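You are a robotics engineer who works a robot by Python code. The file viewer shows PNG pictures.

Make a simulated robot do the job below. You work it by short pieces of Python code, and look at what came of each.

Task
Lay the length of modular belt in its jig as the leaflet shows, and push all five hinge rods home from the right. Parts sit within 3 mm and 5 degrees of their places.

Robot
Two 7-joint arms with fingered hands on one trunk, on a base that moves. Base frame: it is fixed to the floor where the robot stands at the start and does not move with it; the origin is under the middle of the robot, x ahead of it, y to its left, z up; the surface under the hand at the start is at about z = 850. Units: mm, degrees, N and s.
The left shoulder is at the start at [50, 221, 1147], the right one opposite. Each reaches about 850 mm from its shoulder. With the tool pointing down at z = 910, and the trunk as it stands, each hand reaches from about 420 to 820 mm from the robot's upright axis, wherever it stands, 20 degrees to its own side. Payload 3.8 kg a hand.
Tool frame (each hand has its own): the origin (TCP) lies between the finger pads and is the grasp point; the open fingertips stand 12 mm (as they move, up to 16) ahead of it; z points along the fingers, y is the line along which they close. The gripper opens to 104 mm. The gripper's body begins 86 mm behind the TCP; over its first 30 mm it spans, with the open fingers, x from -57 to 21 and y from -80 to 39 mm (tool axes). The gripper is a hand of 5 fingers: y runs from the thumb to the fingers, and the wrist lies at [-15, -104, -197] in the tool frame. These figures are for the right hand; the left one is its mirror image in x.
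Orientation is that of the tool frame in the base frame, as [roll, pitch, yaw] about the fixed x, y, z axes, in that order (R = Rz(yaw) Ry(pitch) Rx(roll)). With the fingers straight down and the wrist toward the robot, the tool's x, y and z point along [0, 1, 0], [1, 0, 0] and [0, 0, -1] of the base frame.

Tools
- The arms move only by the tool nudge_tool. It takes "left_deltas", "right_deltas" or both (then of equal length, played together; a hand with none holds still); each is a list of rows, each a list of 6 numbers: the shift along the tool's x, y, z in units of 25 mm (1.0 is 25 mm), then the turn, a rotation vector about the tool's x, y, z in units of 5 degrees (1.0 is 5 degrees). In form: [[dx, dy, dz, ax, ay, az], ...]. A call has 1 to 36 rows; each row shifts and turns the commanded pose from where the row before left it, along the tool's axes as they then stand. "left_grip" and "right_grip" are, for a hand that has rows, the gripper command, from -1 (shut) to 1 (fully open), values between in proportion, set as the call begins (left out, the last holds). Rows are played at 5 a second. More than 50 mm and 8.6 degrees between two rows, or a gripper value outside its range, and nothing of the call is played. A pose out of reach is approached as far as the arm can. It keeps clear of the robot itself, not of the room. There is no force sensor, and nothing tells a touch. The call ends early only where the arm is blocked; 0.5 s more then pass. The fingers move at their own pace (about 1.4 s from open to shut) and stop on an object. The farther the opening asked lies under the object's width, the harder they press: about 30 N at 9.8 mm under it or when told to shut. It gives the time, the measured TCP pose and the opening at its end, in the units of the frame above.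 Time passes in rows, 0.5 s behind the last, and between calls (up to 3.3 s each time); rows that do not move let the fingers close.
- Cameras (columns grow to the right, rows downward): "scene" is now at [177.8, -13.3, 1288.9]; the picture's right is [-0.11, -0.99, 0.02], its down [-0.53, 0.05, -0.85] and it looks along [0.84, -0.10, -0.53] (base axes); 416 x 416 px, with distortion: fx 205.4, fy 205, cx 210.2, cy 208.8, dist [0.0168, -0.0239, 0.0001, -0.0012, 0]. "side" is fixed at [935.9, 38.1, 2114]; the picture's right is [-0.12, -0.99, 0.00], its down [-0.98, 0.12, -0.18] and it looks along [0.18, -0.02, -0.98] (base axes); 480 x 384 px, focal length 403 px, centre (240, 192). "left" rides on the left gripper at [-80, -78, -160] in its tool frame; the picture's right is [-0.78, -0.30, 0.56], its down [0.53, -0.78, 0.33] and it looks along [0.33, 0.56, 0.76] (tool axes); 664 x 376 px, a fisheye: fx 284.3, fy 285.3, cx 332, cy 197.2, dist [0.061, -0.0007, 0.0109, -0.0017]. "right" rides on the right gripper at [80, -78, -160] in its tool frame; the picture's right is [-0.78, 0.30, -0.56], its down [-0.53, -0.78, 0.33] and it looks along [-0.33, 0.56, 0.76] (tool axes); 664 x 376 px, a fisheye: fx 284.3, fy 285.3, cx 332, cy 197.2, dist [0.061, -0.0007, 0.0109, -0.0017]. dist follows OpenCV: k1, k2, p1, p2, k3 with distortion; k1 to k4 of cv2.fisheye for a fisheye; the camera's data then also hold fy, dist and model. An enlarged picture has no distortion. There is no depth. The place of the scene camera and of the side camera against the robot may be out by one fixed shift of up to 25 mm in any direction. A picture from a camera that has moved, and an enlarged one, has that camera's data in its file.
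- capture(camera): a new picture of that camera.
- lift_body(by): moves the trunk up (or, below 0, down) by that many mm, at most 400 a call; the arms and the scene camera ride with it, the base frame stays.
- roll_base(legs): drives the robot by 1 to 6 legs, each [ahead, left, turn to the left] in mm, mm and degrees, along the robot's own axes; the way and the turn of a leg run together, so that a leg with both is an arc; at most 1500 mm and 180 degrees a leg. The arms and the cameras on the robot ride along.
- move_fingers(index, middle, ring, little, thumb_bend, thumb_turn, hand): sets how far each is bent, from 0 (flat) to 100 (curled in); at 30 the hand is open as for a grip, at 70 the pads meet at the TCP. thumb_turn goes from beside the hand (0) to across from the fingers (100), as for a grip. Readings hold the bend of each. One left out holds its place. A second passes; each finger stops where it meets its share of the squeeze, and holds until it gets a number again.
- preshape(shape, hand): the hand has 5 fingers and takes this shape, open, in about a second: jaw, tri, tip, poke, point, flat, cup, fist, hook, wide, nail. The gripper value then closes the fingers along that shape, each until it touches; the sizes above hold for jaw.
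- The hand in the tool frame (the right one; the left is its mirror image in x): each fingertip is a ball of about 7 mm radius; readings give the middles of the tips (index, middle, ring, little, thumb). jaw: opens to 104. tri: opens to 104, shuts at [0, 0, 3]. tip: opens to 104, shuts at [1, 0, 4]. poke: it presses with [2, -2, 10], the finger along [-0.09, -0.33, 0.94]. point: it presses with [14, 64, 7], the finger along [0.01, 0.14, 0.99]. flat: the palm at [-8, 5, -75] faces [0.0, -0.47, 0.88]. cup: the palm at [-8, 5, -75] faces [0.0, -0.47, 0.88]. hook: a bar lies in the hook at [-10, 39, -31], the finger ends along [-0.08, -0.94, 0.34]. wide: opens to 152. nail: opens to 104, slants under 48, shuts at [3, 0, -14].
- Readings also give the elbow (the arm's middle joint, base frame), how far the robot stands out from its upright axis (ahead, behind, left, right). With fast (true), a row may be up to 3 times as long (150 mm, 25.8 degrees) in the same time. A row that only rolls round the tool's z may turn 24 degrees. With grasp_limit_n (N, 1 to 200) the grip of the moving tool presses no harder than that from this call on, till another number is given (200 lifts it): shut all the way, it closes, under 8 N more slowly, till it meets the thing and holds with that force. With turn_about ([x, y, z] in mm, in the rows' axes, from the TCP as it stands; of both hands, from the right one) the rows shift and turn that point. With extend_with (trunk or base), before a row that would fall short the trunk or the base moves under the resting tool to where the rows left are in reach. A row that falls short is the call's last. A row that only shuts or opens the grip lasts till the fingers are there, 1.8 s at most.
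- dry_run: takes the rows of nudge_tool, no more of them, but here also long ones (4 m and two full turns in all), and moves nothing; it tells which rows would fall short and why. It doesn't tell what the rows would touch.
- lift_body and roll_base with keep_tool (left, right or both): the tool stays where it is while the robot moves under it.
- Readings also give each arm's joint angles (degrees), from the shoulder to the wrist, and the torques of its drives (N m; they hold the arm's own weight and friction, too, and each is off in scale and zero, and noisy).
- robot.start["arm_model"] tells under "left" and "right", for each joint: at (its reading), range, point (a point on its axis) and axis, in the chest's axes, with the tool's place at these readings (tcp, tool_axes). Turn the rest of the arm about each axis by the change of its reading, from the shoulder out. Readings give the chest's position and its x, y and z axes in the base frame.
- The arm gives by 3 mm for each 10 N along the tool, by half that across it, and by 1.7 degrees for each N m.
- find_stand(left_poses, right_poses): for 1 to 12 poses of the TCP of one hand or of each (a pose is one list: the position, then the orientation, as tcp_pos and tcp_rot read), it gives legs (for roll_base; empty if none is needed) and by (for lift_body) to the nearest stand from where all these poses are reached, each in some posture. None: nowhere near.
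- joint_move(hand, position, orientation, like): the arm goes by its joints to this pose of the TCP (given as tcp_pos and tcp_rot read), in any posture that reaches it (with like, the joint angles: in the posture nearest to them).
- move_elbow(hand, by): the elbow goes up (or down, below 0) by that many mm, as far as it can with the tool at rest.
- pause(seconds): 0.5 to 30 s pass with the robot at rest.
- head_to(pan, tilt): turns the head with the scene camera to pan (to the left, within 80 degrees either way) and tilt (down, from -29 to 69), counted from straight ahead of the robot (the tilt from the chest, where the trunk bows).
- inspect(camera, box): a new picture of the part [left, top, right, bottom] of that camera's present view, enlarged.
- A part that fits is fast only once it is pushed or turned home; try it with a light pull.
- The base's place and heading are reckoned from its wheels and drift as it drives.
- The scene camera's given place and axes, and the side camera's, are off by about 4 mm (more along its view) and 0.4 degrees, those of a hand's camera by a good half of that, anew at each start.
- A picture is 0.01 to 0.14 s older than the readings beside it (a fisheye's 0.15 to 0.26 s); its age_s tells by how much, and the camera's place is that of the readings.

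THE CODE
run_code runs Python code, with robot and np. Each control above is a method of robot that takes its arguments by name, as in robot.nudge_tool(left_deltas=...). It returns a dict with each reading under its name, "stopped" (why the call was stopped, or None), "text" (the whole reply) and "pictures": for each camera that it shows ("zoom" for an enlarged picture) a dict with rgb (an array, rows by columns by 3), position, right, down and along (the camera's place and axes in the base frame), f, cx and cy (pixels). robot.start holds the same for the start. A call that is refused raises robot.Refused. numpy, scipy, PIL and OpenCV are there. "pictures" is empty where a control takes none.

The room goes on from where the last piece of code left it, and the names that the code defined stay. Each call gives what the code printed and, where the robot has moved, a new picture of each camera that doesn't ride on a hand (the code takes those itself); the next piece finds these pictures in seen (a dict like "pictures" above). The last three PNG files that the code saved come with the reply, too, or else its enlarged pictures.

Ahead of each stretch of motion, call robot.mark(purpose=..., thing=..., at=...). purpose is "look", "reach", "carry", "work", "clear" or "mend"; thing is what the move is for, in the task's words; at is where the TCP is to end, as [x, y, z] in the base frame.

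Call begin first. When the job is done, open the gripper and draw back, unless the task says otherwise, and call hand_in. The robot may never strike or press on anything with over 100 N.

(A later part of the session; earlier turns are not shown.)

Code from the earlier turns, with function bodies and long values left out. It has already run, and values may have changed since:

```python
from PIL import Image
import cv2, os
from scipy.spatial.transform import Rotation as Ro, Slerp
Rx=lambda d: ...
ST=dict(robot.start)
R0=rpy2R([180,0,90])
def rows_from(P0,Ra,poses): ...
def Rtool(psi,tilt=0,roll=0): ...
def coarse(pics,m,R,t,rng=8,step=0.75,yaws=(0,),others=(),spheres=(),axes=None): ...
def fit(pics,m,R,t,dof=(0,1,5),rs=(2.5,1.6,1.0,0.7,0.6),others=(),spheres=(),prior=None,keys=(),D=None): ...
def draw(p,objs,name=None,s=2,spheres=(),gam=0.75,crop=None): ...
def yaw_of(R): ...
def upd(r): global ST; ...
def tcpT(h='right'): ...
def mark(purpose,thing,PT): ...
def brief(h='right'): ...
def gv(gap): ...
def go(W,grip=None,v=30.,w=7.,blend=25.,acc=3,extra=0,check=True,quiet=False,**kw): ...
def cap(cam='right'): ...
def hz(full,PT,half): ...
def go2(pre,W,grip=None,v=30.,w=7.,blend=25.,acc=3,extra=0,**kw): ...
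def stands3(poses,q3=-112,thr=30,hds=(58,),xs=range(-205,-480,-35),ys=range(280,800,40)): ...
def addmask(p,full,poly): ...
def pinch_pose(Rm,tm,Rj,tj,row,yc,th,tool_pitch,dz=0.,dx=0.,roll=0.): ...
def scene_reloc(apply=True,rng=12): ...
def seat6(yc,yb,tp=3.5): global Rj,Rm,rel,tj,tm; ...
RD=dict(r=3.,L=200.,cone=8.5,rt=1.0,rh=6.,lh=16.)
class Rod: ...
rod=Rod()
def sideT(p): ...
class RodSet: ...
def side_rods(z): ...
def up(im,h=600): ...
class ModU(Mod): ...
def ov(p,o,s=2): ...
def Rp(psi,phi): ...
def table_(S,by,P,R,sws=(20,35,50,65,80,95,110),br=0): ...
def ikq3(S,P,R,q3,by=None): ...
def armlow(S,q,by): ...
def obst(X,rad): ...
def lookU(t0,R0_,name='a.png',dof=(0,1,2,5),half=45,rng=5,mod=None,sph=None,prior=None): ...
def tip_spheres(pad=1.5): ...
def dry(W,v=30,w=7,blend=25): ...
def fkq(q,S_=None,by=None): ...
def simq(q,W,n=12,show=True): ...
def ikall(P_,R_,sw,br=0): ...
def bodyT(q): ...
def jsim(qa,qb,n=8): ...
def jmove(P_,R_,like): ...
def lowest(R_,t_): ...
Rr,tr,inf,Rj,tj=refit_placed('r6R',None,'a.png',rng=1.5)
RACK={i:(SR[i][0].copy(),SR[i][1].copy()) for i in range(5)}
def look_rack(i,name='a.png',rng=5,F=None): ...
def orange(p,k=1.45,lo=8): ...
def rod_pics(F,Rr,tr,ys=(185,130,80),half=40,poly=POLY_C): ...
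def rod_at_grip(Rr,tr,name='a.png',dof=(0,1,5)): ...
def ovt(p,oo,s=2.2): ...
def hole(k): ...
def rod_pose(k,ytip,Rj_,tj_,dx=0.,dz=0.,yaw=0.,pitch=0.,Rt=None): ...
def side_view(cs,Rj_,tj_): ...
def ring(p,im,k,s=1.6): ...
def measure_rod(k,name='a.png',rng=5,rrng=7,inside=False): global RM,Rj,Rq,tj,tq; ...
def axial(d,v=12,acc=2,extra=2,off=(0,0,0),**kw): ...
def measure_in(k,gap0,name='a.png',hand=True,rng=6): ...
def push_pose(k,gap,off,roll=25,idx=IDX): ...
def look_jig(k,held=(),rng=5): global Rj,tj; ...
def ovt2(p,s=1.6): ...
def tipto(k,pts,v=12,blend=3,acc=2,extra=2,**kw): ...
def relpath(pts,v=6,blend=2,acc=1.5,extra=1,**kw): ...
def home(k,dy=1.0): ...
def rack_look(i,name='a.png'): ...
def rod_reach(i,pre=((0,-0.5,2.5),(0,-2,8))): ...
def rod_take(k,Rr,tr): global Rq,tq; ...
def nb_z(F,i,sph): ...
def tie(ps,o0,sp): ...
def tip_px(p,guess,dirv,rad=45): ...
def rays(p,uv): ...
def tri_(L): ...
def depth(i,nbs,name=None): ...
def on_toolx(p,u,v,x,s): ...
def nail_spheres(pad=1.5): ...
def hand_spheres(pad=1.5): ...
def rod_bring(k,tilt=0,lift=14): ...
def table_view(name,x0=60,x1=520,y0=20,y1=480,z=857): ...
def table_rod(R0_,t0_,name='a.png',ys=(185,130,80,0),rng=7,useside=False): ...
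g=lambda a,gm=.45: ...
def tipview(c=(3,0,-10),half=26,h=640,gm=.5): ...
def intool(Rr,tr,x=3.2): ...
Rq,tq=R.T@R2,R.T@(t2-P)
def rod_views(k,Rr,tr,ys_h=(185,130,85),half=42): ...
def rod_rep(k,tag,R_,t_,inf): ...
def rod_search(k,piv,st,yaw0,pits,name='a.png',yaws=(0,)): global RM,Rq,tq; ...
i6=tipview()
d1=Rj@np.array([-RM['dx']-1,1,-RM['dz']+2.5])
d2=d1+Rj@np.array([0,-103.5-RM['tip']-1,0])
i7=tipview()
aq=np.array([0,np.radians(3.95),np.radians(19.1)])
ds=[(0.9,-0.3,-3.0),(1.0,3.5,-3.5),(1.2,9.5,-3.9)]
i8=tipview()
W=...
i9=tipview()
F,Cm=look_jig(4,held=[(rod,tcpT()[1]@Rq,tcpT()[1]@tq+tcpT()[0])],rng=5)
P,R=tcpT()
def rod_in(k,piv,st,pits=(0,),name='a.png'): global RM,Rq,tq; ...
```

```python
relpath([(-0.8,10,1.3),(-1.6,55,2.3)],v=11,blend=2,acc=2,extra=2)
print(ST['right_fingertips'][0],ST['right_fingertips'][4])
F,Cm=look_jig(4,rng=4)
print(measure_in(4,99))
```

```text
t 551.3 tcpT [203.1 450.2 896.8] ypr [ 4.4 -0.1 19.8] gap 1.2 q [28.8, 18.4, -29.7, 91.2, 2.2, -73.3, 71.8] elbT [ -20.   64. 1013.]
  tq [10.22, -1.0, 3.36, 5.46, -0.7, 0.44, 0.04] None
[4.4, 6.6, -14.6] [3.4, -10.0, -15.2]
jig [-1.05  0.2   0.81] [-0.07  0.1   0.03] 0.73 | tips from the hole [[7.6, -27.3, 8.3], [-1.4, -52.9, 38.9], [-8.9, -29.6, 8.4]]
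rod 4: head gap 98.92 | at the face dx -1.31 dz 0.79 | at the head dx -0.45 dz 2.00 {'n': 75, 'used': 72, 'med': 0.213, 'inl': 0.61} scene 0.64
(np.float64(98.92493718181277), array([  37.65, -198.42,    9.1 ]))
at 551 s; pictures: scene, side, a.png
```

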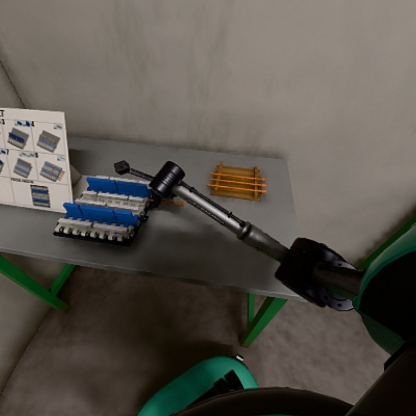

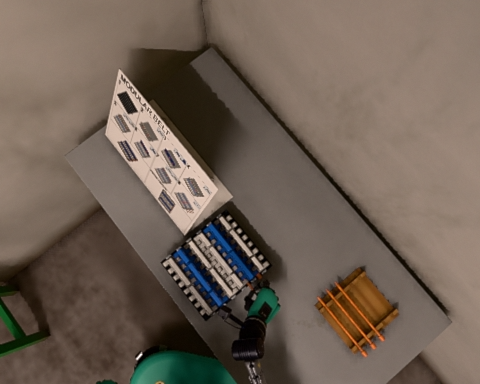

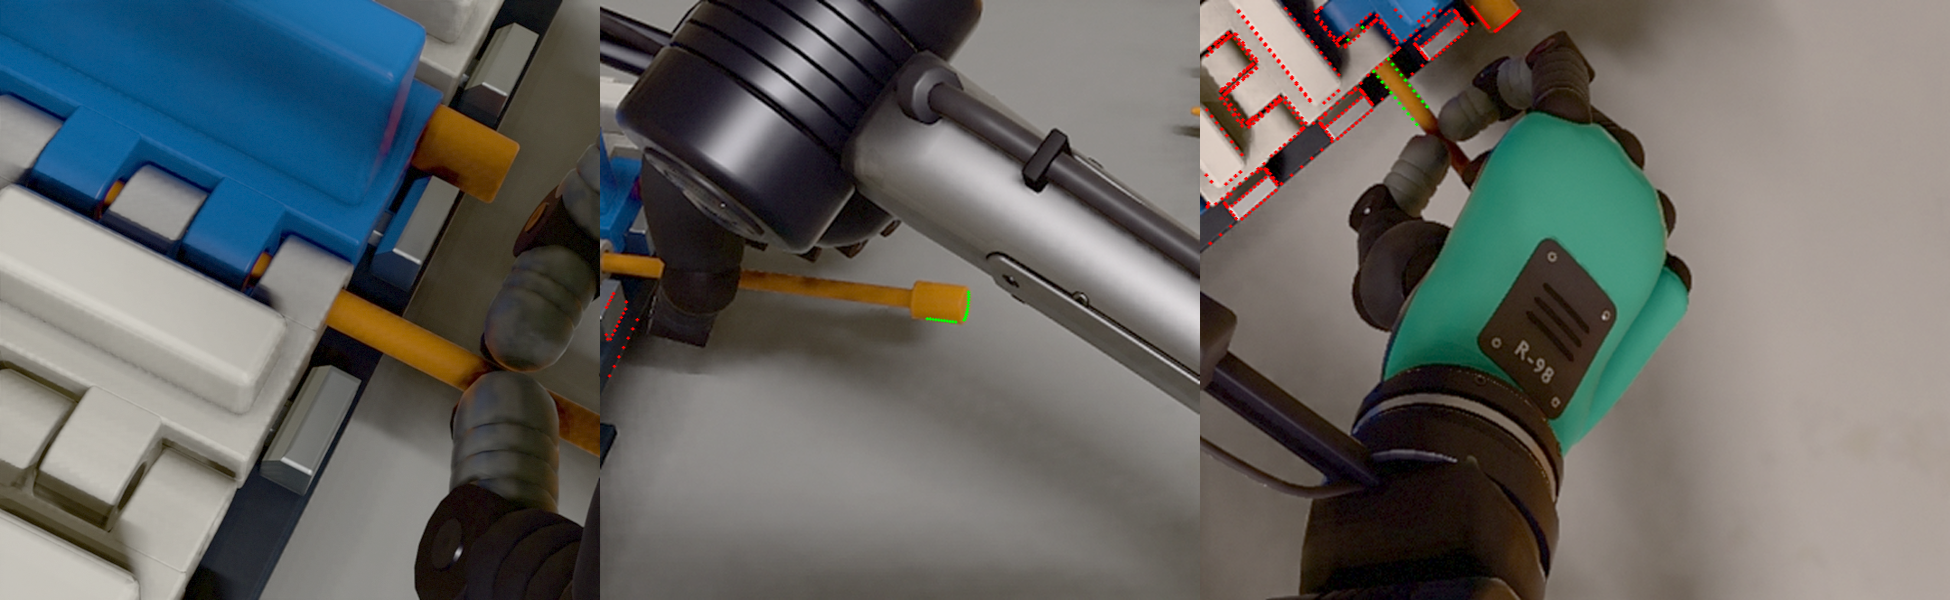

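```python
P,R=tcpT(); h=hole(4); idn=np.array([3.3,14.5,-14.]); tg=tj+Rj@(h+[0,-128.5,-0.8])-R@idn
mark('reach','head of the hinge rod',tg)
go2([(0,0,0),(0,-2,4)],[(P+[-3,-22,9],R),(tg+[1,6,17],R),(tg+[0,-2,8],R),(tg,R)],grip=gv(14),grasp_limit_n=200,v=24,blend=6,acc=1.8,extra=2)
print(ST['right_fingertips'])
F,Cm=look_jig(4,rng=4)
gp,b=measure_in(4,99)
P,R=tcpT(); Image.fromarray(tipview((12,10,-12),34,700)).save('b.png')
```

```text
t 554.8 tcpT [188.5 350.5 887.1] ypr [ 4.3 -0.1 19.8] gap 14.0 q [12.4, 31.6, -21.9, 109.5, 7.4, -72.5, 71.9] elbT [ -43.  -39. 1012.]
[[3.2, 14.9, -13.1], [-8.3, -3.7, -46.2], [-25.3, -7.0, -56.0], [-37.6, -7.8, -62.4], [3.4, -14.8, -14.6]]
jig [-0.75  2.31 -0.71] [-0.13  0.07  0.04] 0.6 | tips from the hole [[0.7, -129.1, -1.6], [-16.5, -152.3, 25.6], [-29.0, -131.5, -0.3]]
rod 4: head gap 100.07 | at the face dx -1.13 dz -0.49 | at the head dx -1.46 dz -2.01 {'n': 562, 'used': 554, 'med': 0.15, 'inl': 0.74} scene 0.63
at 555 s; pictures: scene, side, a.png, b.png
```

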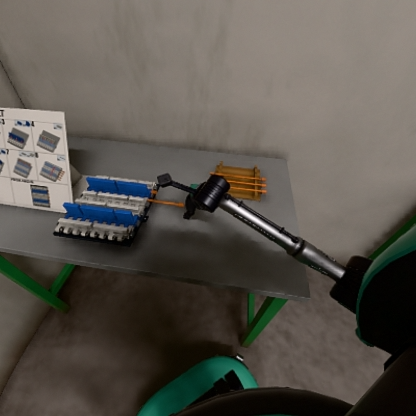

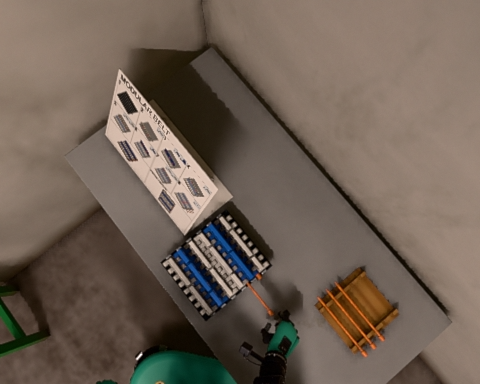

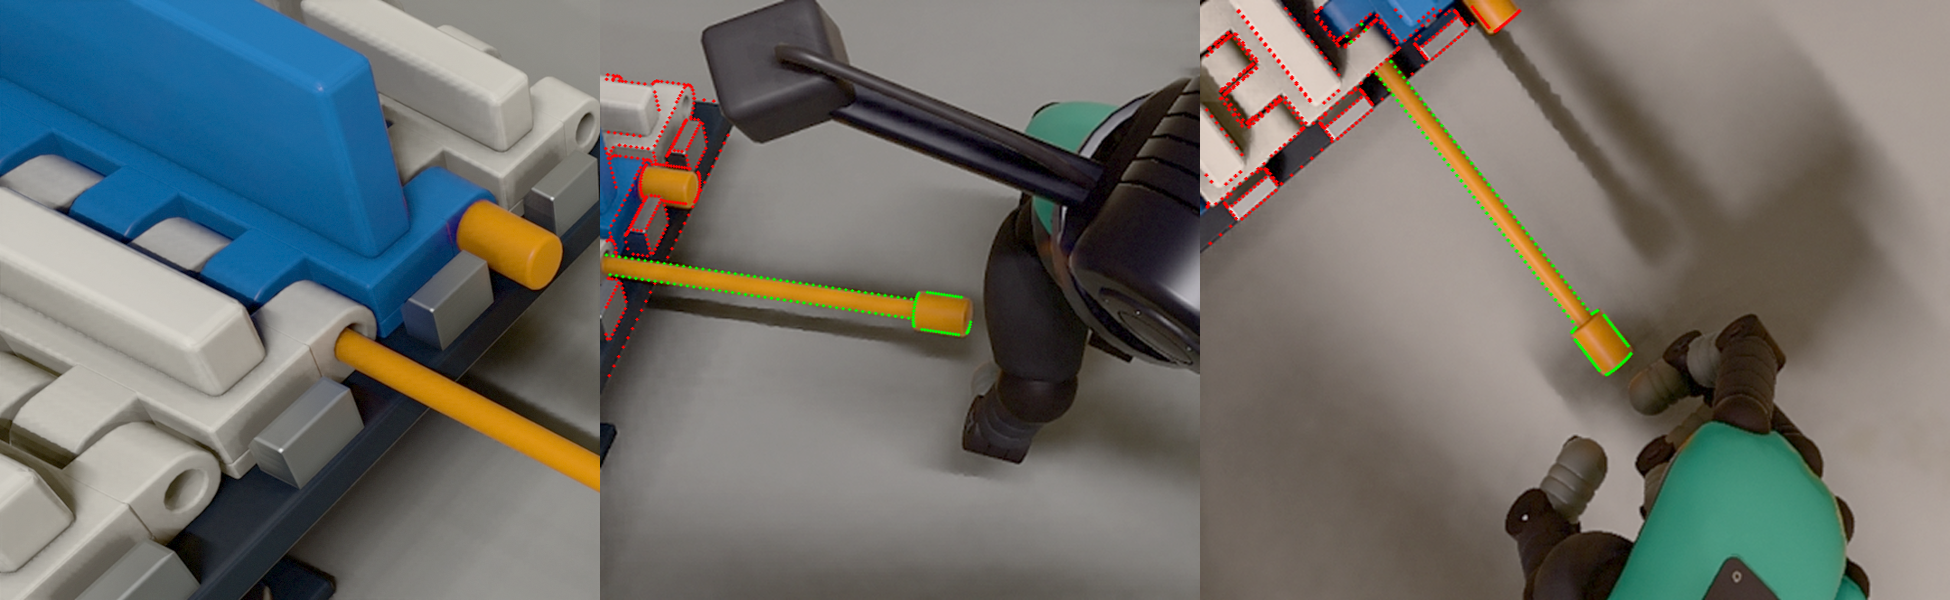

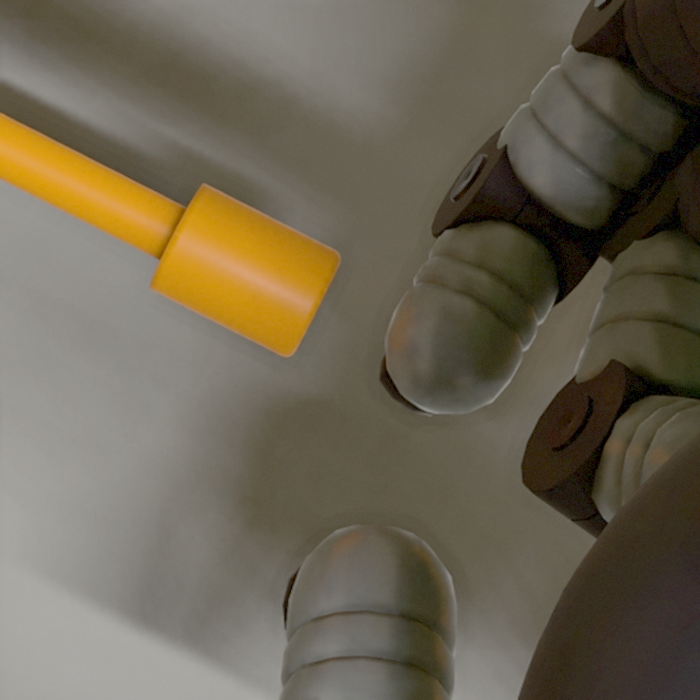

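```python
P,R=tcpT(); mark('work','hinge rod',P+[0,108,2])
print(ST['right_joint torques'])
tipto(4,[(-1.3,-122,-1.8),(-0.8,-27,-0.2)],v=12,extra=2); print(ST['right_joint torques'],ST['right_fingertips'][0])
F,Cm=look_jig(4,rng=4)
gp,b=measure_in(4,5)
```

```text
[8.06, 1.23, 3.62, 4.67, -0.77, 0.34, 0.04]
t 557.5 tcpT [186.3 452.3 888.4] ypr [ 4.4 -0.1 19.8] gap 14.0 q [26.7, 17.3, -30.1, 92.9, -0.2, -73.8, 72.8] elbT [ -32.   62. 1007.]
[9.99, -1.52, 3.11, 5.32, -0.66, 0.36, 0.04] [3.2, 14.9, -13.1]
jig [-0.39  1.08  0.5 ] [-0.08  0.02  0.13] 0.76 | tips from the hole [[-1.6, -26.1, -1.5], [-18.6, -49.3, 25.7], [-31.2, -28.5, -0.1]]
rod 4: head gap 4.40 | at the face dx -1.16 dz -31.60 | at the head dx -1.16 dz -31.60 {'n': 36, 'used': 36, 'med': 0.066, 'inl': 1.0} scene 0.63
at 558 s; pictures: scene, side, a.png
```

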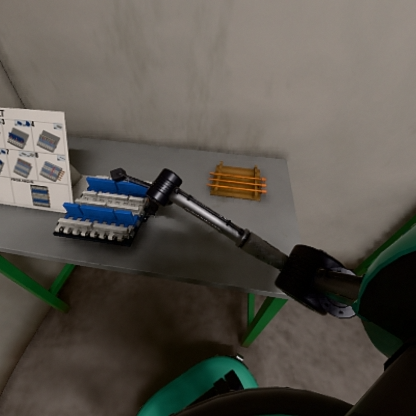

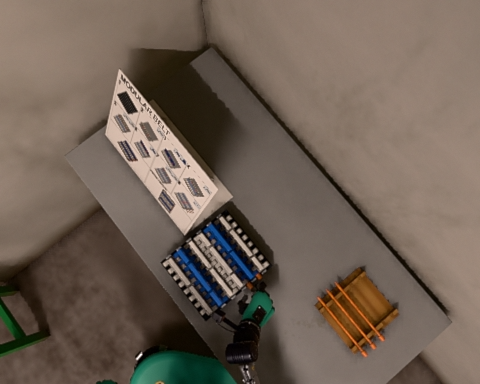

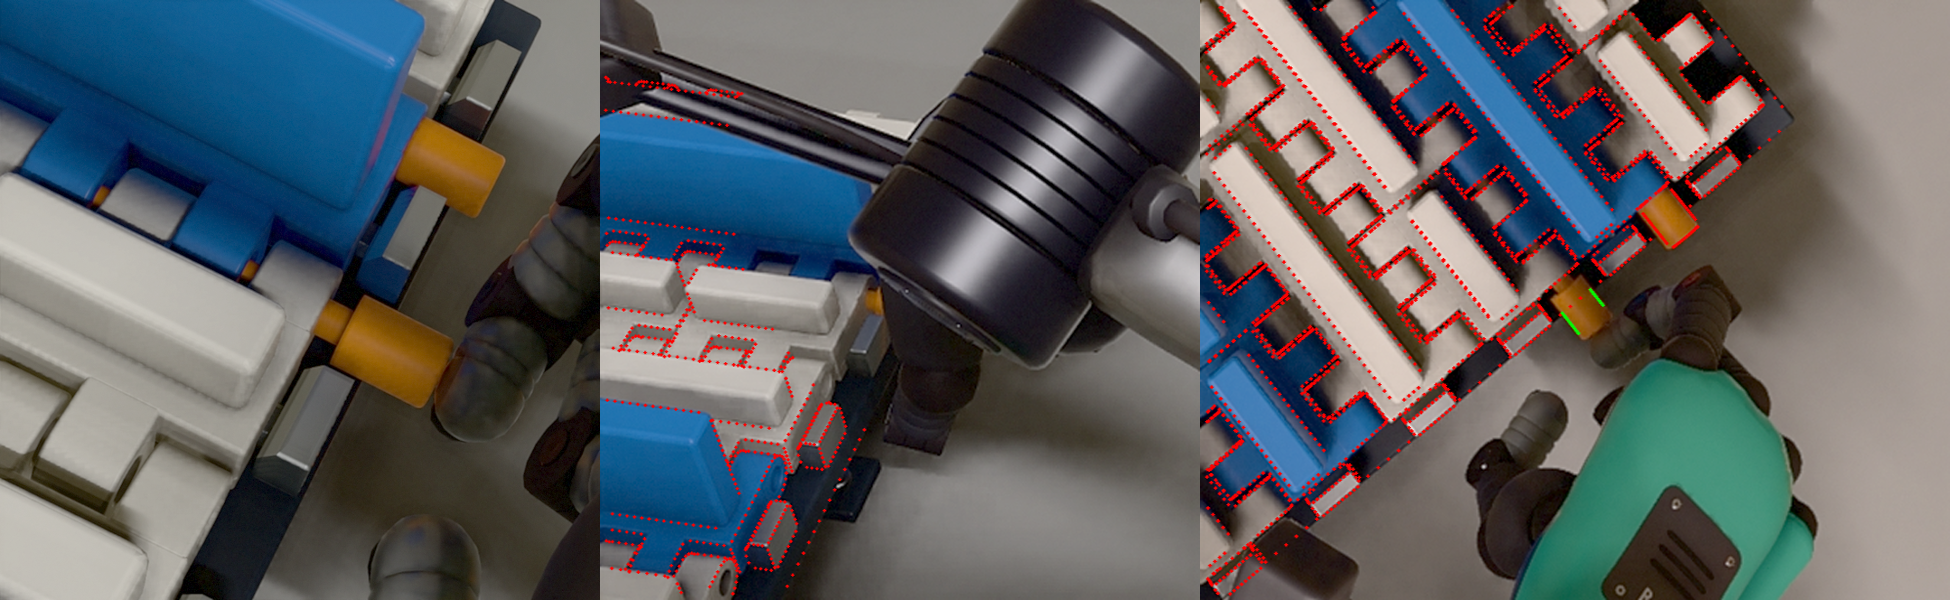

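```python
tq0=np.array(ST['right_joint torques'])
relpath([(0.4,10.5,0.4)],v=4,acc=1,extra=2)
def wrench(dtq):
    q=np.array(ST['right_joint angles']); P_,R_,_=fkq(q); c=P_+R_@np.array(ST['right_fingertips'][0])
    J=np.stack([((a:=fkq(q+0.1*np.eye(7)[i]))[0]+a[1]@np.array(ST['right_fingertips'][0])-c)/np.radians(0.1)/1000 for i in range(7)],1)
    w=np.array([1,1,1,1,3,3,3.]); return np.linalg.lstsq((J*w).T,dtq*w,rcond=None)[0].round(1)
print('force',wrench(np.array(ST['right_joint torques'])-tq0),ST['right_fingertips'][0])
F,Cm=look_jig(4,rng=4)
Image.fromarray(up(g(hz(F,tj+Rj@(hole(4)+[10,-8,0]),40)['rgb'],.6),800)).save('a.png')
```

```text
t 558.8 tcpT [186.9 458.8 887.7] ypr [ 4.2  0.  19.7] gap 14.1 q [27.9, 16.0, -30.6, 90.9, -0.8, -73.7, 73.1] elbT [ -35.   68. 1009.]
  tq [10.93, -4.28, 2.33, 6.19, -0.16, 1.19, 0.12] None
force [-0.8  4.9  0.1] [2.7, 14.7, -13.6]
jig [-0.57 -0.35 -0.64] [-0.09  0.16  0.01] 0.66 | tips from the hole [[-0.7, -18.8, -0.9], [-17.7, -41.4, 26.0], [-30.2, -20.5, 0.2]]
at 559 s; pictures: scene, side, a.png
```

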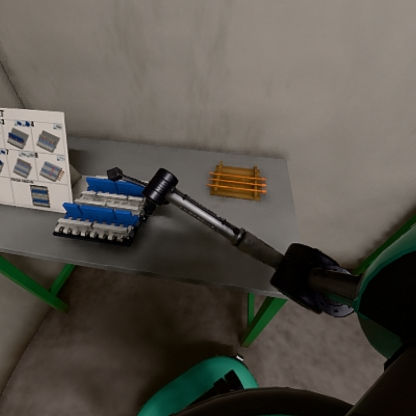

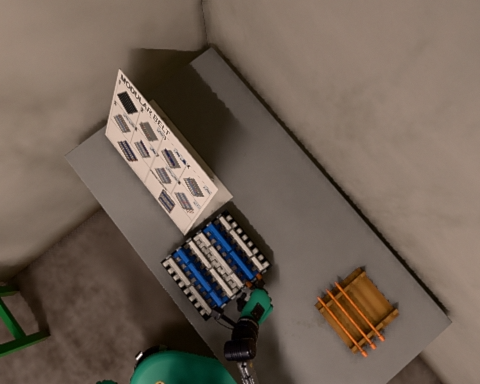

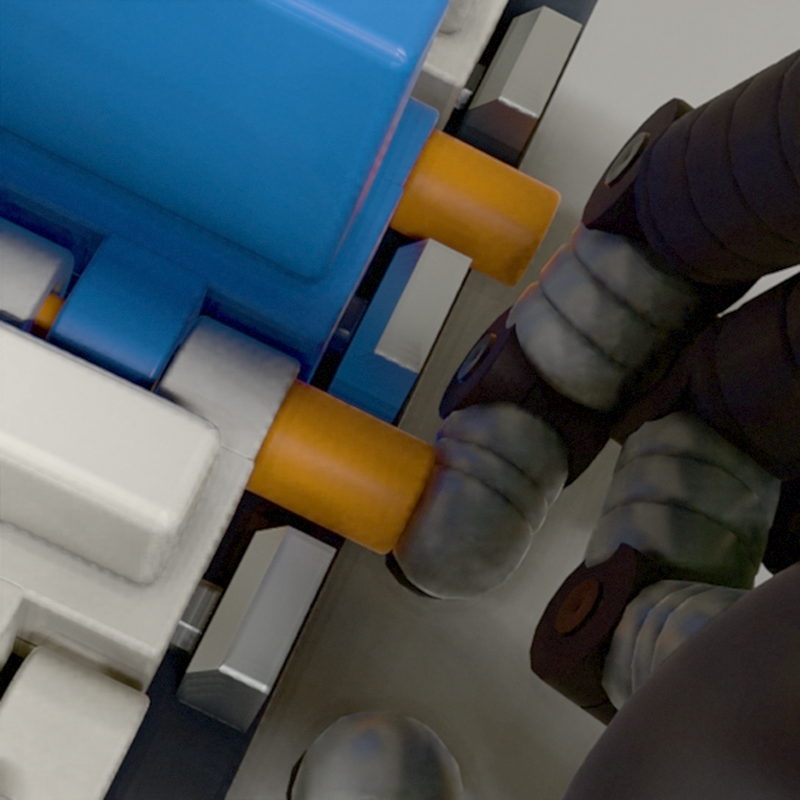

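```python
relpath([(0,3.6,0)],v=4,acc=1,extra=1)
print('force',wrench(np.array(ST['right_joint torques'])-tq0),ST['right_fingertips'][0])
F,Cm=look_jig(4,rng=4)
Image.fromarray(up(g(hz(F,tj+Rj@(hole(4)+[10,-8,0]),40)['rgb'],.6),800)).save('a.png')
```

```text
t 559.9 tcpT [188.4 461.1 887. ] ypr [ 3.9  0.  19.8] gap 13.9 q [28.1, 15.7, -30.6, 90.4, -1.0, -73.7, 73.2] elbT [ -32.   72. 1009.]
  tq [12.55, -6.44, 1.79, 7.13, 0.22, 2.03, 0.2] None
force [-0.9  9.3  0.8] [2.7, 14.7, -13.6]
jig [-0.48  1.11 -0.1 ] [-0.04  0.13  0.08] 0.65 | tips from the hole [[0.5, -18.1, -2.1], [-16.6, -40.5, 24.9], [-29.0, -19.6, -0.9]]
at 560 s; pictures: scene, side, a.png
```

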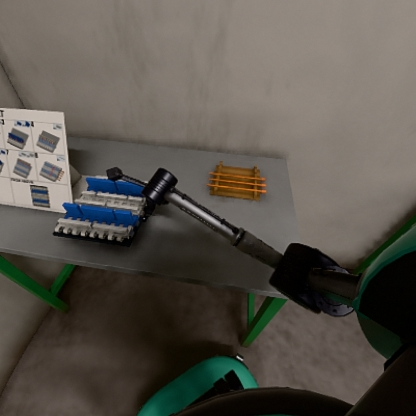

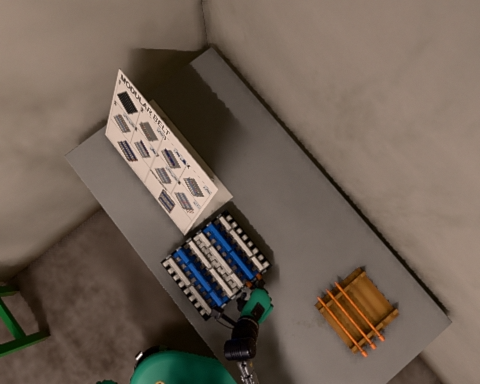

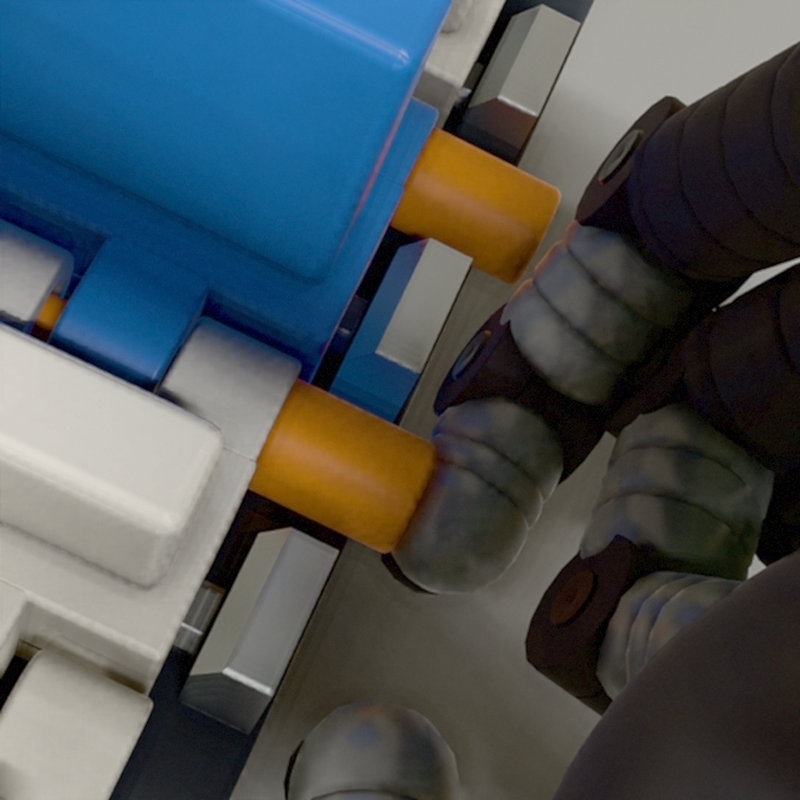

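```python
relpath([(0,4.2,0)],v=4,acc=1,extra=1)
print('force',wrench(np.array(ST['right_joint torques'])-tq0),ST['right_fingertips'][0])
i1=up(g(hz(cap(),tj+Rj@(hole(4)+[10,-8,0]),40)['rgb'],.6),640)
relpath([(-0.5,-17,0),(-0.5,-17,16),(-0.5,-3,16),(-0.5,-3,12.6)],v=10,blend=2.5,acc=1.5,extra=2)
tq1=np.array(ST['right_joint torques']); print('force',wrench(tq1-tq0))
F,Cm=look_jig(4,rng=4)
i2=up(g(hz(F,tj+Rj@(hole(4)+[10,-8,0]),40)['rgb'],.6),640)
Image.fromarray(np.hstack([i1,i2])).save('a.png')
```

```text
t 560.6 tcpT [188.6 460.7 887.2] ypr [ 3.7 -0.  19.7] gap 13.8 q [28.4, 15.3, -30.7, 89.9, -1.4, -73.8, 73.4] elbT [ -31.   76. 1009.]
  tq [13.56, -9.8, 0.81, 7.88, 0.69, 2.87, 0.27] None
force [-1.8 14.6  0.8] [2.7, 14.7, -13.6]
t 562.8 tcpT [187.3 466.2 902.5] ypr [ 4.3 -0.1 19.8] gap 14.3 q [29.8, 15.9, -31.1, 91.2, 0.2, -75.4, 73.0] elbT [ -27.   77. 1015.]
  tq [10.58, -2.74, 3.02, 4.95, -0.71, 0.39, 0.03] None
force [0.  0.9 0. ]
jig [-0.69 -0.84  0.22] [-0.14  0.15  0.03] 0.68 | tips from the hole [[1.1, -10.5, 12.7], [-17.2, -33.5, 39.9], [-29.7, -12.7, 14.1]]
at 563 s; pictures: scene, side, a.png
```

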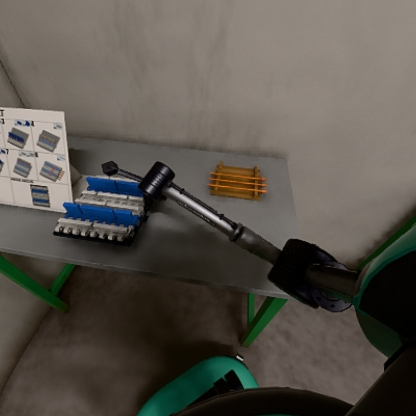

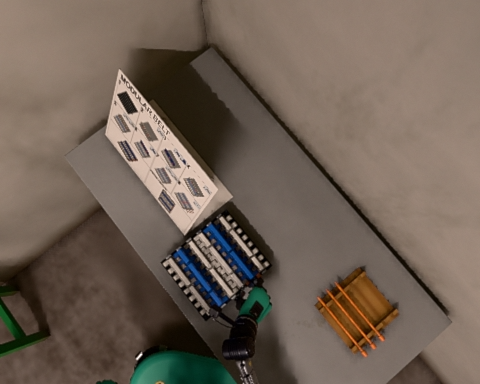

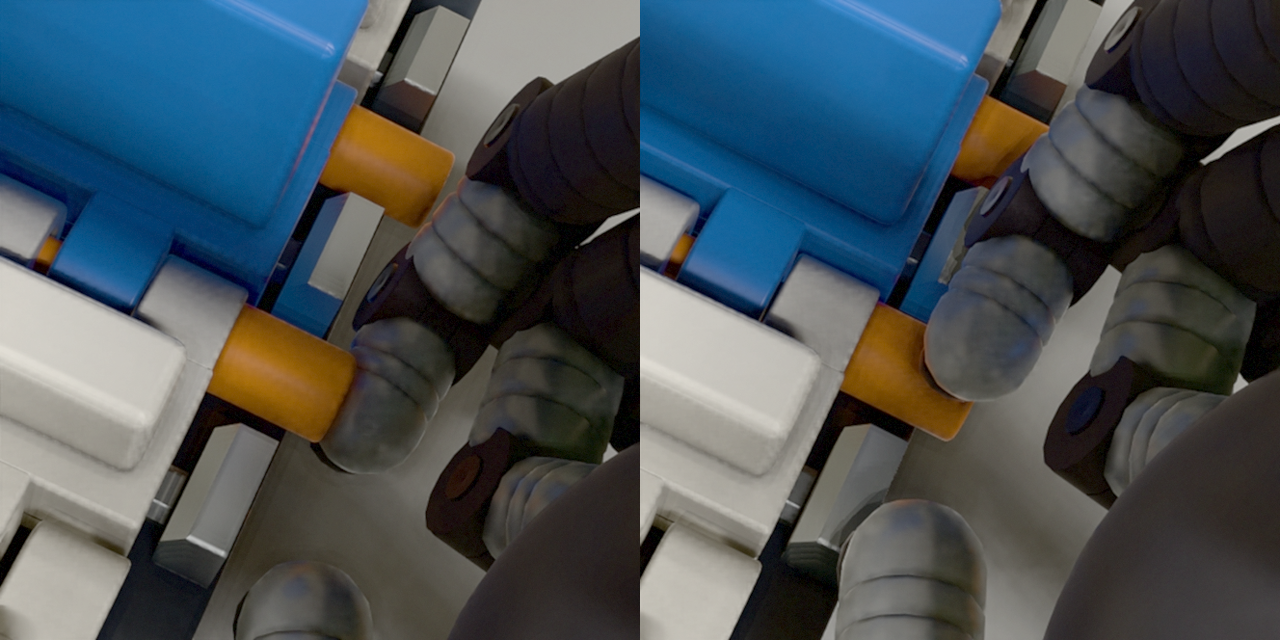

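```python
relpath([(-0.8,1.5,-2.4)],v=4,acc=1,extra=1)
print('force',wrench(np.array(ST['right_joint torques'])-tq1))
i1=up(g(hz(cap(),tj+Rj@(hole(4)+[10,-8,0]),40)['rgb'],.6),640)
relpath([(0,-5.5,0)],v=2.5,acc=1,extra=2)
print('force',wrench(np.array(ST['right_joint torques'])-tq1))
F,Cm=look_jig(4,rng=4)
i2=up(g(hz(F,tj+Rj@(hole(4)+[10,-8,0]),40)['rgb'],.6),640)
Image.fromarray(np.hstack([i1,i2])).save('a.png')
```

```text
t 563.5 tcpT [185.4 468.3 900.5] ypr [ 4.3 -0.3 19.8] gap 14.8 q [29.8, 15.7, -31.3, 91.0, -0.2, -75.2, 73.2] elbT [ -29.   78. 1013.]
  tq [9.15, -2.69, 2.27, 4.25, -0.41, 0.1, 0.02] None
force [-0.8 -0.2 -2. ]
t 564.9 tcpT [187.5 462.8 900.2] ypr [ 4.3 -0.2 19.8] gap 14.2 q [28.9, 16.4, -31.0, 92.2, 0.1, -75.4, 73.1] elbT [ -27.   73. 1011.]
  tq [9.71, -2.22, 2.82, 4.82, -0.58, 0.34, 0.03] None
force [-0.  -0.  -1.1]
jig [1.05 0.39 0.61] [-0.07  0.15  0.06] 0.69 | tips from the hole [[-2.8, -14.4, 10.6], [-18.9, -38.2, 37.3], [-31.4, -17.3, 11.5]]
at 565 s; pictures: scene, side, a.png
```

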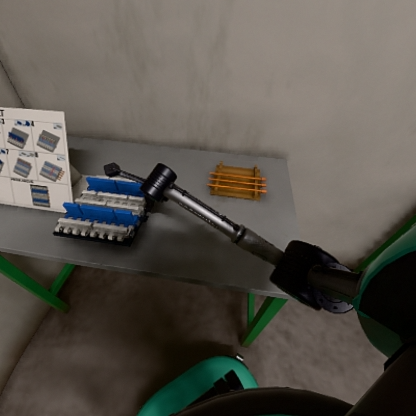

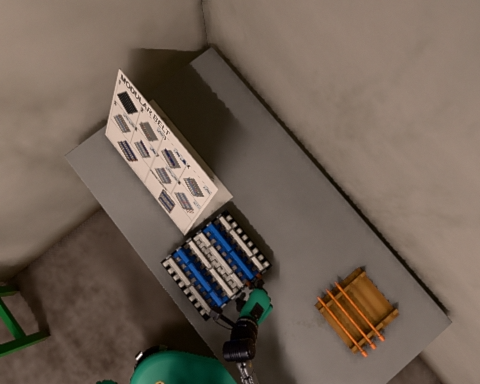

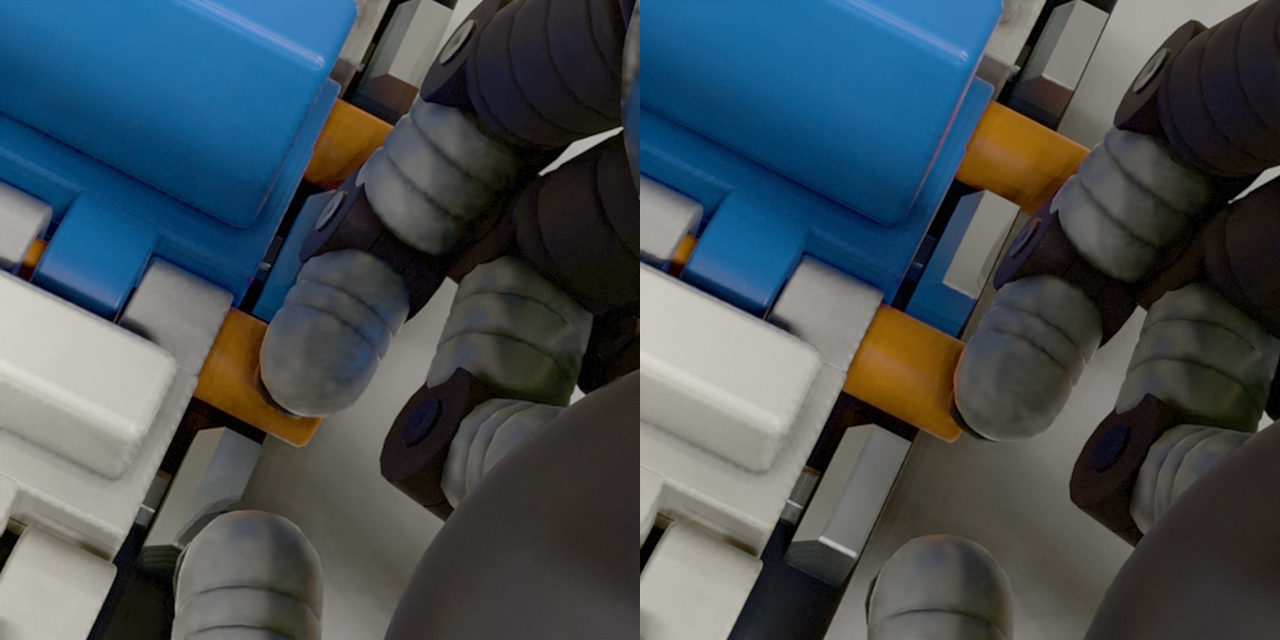

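```python
home(4,2.0)
P,R=tcpT(); x=RACK[2][1][0]; Rr_=Rtool(0.4); print([ (t.round(1),round(yaw_of(r),2)) for r,t in RACK[:3]] if isinstance(RACK,list) else RACK)
mark('reach','hinge rod',(x,189,881))
go2([(0,-1.5,2.5)],[(P+[14,-32,22],R),(np.array([x-25,215,922.]),Rr_),(np.array([x,189,914.]),Rr_)],v=36,w=7.5,blend=18,acc=2.2,extra=0)
upd(robot.preshape(shape='tri',hand='right')); brief(); print(ST['right_fingertips'])
def rack3d(i,name=None,ys=(185,100,-3),half=38):
    F=cap(); P,R=tcpT(); spT=hand_spheres(1.0); Ri,ti=RACK[i]; ti=np.array([ti[0],116.5,877.5]); po=[orange(hz(F,ti+Ri@[0,y,0],half)) for y in ys]
    R1,t1=coarse(po,rod,Ri,ti,rng=5,step=.6,spheres=spT,axes=np.array([[1.,0,0],[0,.6,0]])); R1,t1,info=fit(po,rod,R1,t1,dof=(0,1,2,5),rs=(3,2,1.4,1,.7,.5),spheres=spT)
    print('  rod',i,t1.round(2),'yaw %.2f'%yaw_of(R1),'below TCP %.2f'%(P[2]-t1[2]),info)
    if name: Image.fromarray(np.hstack([up(draw(p,[(rod,R1,t1)],None,1.3,spheres=spT),600) for p in po])).save(name)
    return R1,t1
RR={i:rack3d(i,'a.png' if i==2 else None) for i in (0,1,2)}
print('FK',fkq(np.array(ST['right_joint angles']))[0].round(1))
Image.fromarray(g(cv2.resize(cap()['rgb'],None,fx=2,fy=2),.7)).save('b.png')
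```

```text
{0: (array([[ 1.  , -0.01,  0.  ],
       [ 0.01,  1.  ,  0.  ],
       [ 0.  ,  0.  ,  1.  ]]), array([341. , 116.7, 880. ])), 1: (array([[ 1.  , -0.01,  0.  ],
       [ 0.01,  1.  ,  0.  ],
       [ 0.  ,  0.  ,  1.  ]]), array([373.42, 116.72, 879.19])), 2: (array([[ 1.  , -0.01,  0.  ],
       [ 0.01,  1.  ,  0.  ],
       [ 0.  ,  0.  ,  1.  ]]), array([407.2, 117. , 878. ])), 3: (array([[ 1.  ,  0.01,  0.  ],
       [-0.01,  1.  ,  0.  ],
       [ 0.  ,  0.  ,  1.  ]]), array([438.3 , 111.26, 881.27])), 4: (array([[ 1.  , -0.01,  0.  ],
       [ 0.01,  1.  ,  0.  ],
       [ 0.  ,  0.  ,  1.  ]]), array([475.96, 117.59, 880.  ]))}
t 568.0 tcpT [406.9 189.1 915.2] ypr [0.5 0.  0.3] gap 14.2 q [33.7, 41.5, -15.5, 74.6, 19.9, -71.1, 42.2] elbT [  38.  -24. 1077.]
t 568.9 tcpT [406.6 189.3 914.9] ypr [ 0.5 -0.   0.3] gap 92.2 q [33.7, 41.5, -15.6, 74.7, 19.9, -71.1, 42.3] elbT [  39.  -27. 1078.]
[[8.4, 54.8, 4.5], [-10.2, 54.4, 3.8], [-25.3, -7.0, -56.0], [-37.6, -7.8, -62.4], [-0.4, -57.6, 2.3]]
  rod 0 [339.79 117.78 878.58] yaw 0.36 below TCP 36.35 {'n': 225, 'used': 224, 'med': 0.099, 'inl': 0.99}
  rod 1 [373.17 117.23 881.72] yaw 0.39 below TCP 33.21 {'n': 169, 'used': 169, 'med': 0.031, 'inl': 0.99}
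  rod 2 [407.03 117.74 880.77] yaw 0.36 below TCP 34.16 {'n': 188, 'used': 186, 'med': 0.04, 'inl': 0.99}
FK [406.5 188.5 915.7]
at 578 s; pictures: scene, side, a.png, b.png
```

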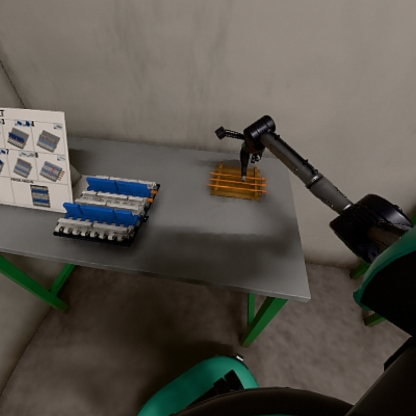

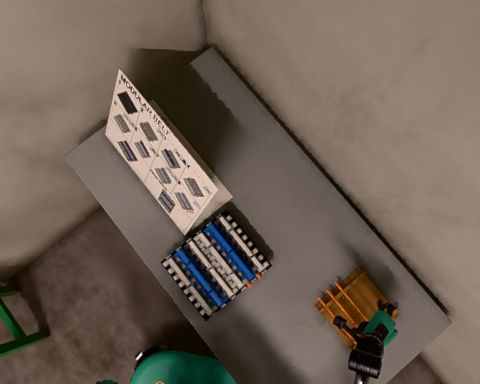

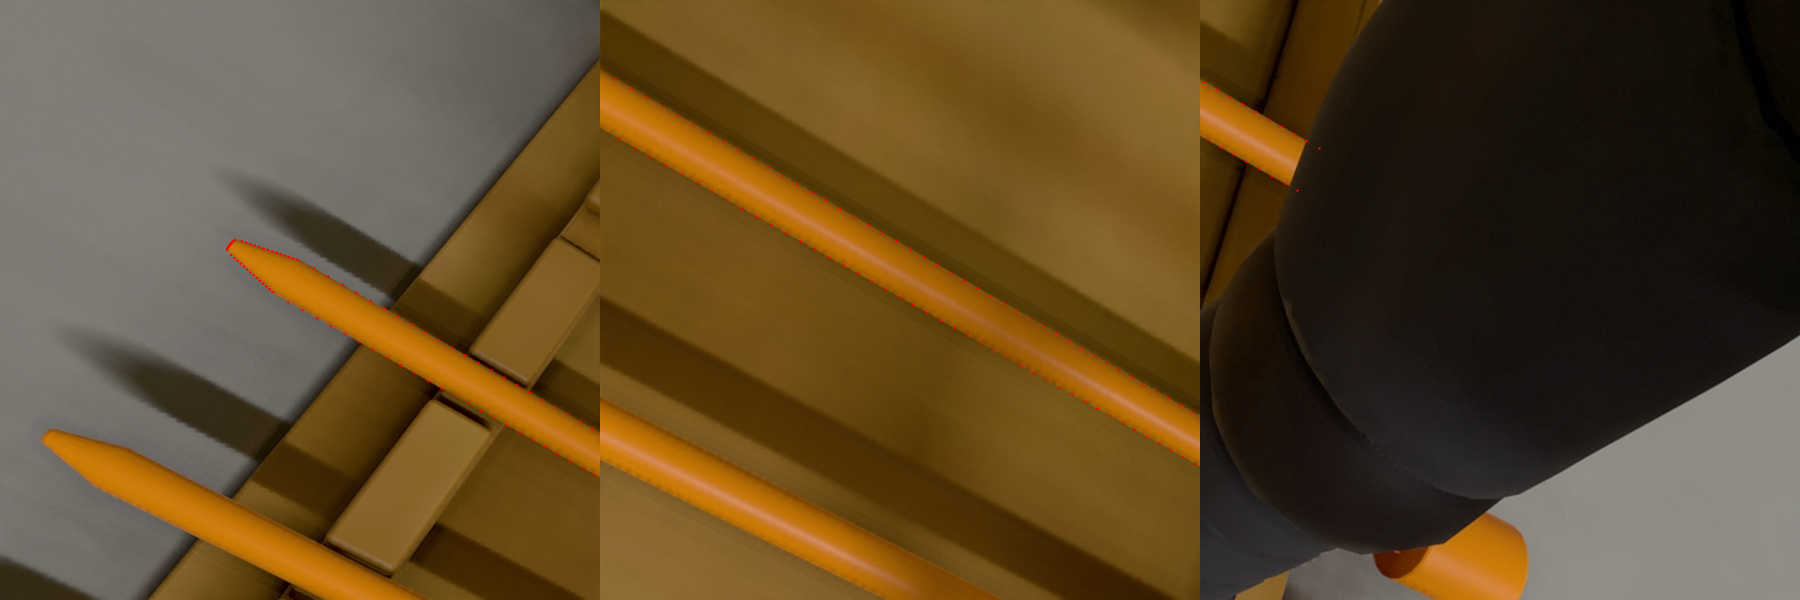

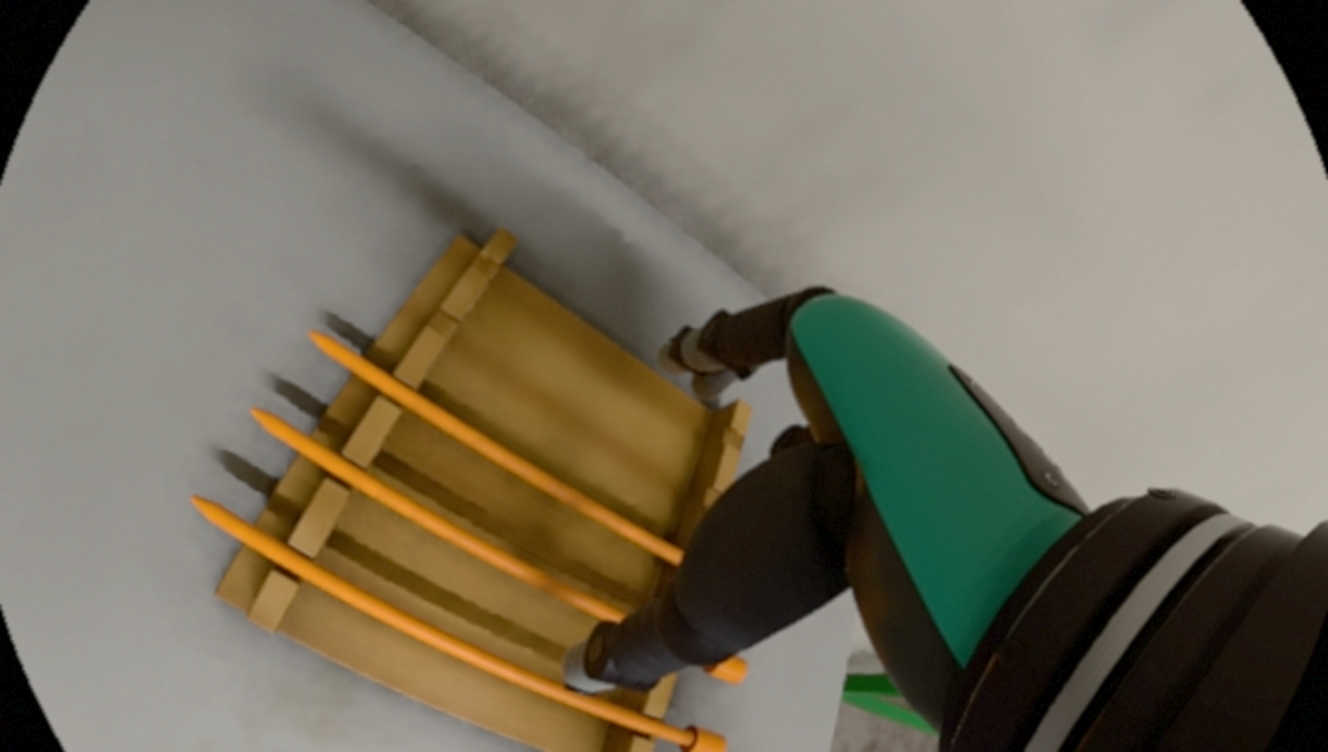

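```python
P,R=tcpT(); Rr_=Rtool(0.38); tg=P+[1.3,0.5,-33.2]
zs=[1.5,4,7,10,13.5,18,23.5,28.5,32,33.2]
ps=[(P+[1.3*min(1,z/10),0.5*min(1,z/10),-z],Rr_ if z>3 else R) for z in zs]
upd(robot.nudge_tool(right_deltas=rows_from(P,R,ps)+[[0.]*6]*2,right_grip=gv(16))); brief(); print(ST['right_fingertips'])
for i in (0,1,2): RACK[i]=(RR[i][0],np.array([RR[i][1][0],117.5,878.5]))
R1,t1,b=depth(2,(0,1),name='a.png')
Image.fromarray(np.hstack([tipview((0,0,3),28,700),g(up(cap()['rgb'],700),.7)])).save('b.png')
```

```text
t 582.5 tcpT [406.5 185.9 879.8] ypr [ 0.3 -0.1 -0.3] gap 16.0 q [32.6, 39.7, -16.6, 70.8, 17.9, -66.6, 43.0] elbT [  34.  -22. 1074.]
[[8.7, 15.3, 3.7], [-9.0, 14.3, 3.7], [-25.4, -7.0, -55.2], [-36.1, -7.9, -62.3], [0.0, -16.2, 3.2]]
  nb 0 [339.04 115.03 877.75] below TCP 2.10 {'n': 226, 'used': 226, 'med': 0.116, 'inl': 1.0}
  nb 1 [372.75 114.82 878.92] below TCP 0.93 {'n': 159, 'used': 159, 'med': 0.034, 'inl': 1.0}
rod [407.61 115.22 878.33] yaw 0.19 {'n': 235, 'used': 235, 'med': 0.056, 'inl': 1.0} | axis in tool at x=0: [0.   0.89 1.51] dir [ 0.15 -0.31]
  FK [406.9 188.  880.9]
at 583 s; pictures: scene, side, a.png, b.png
```

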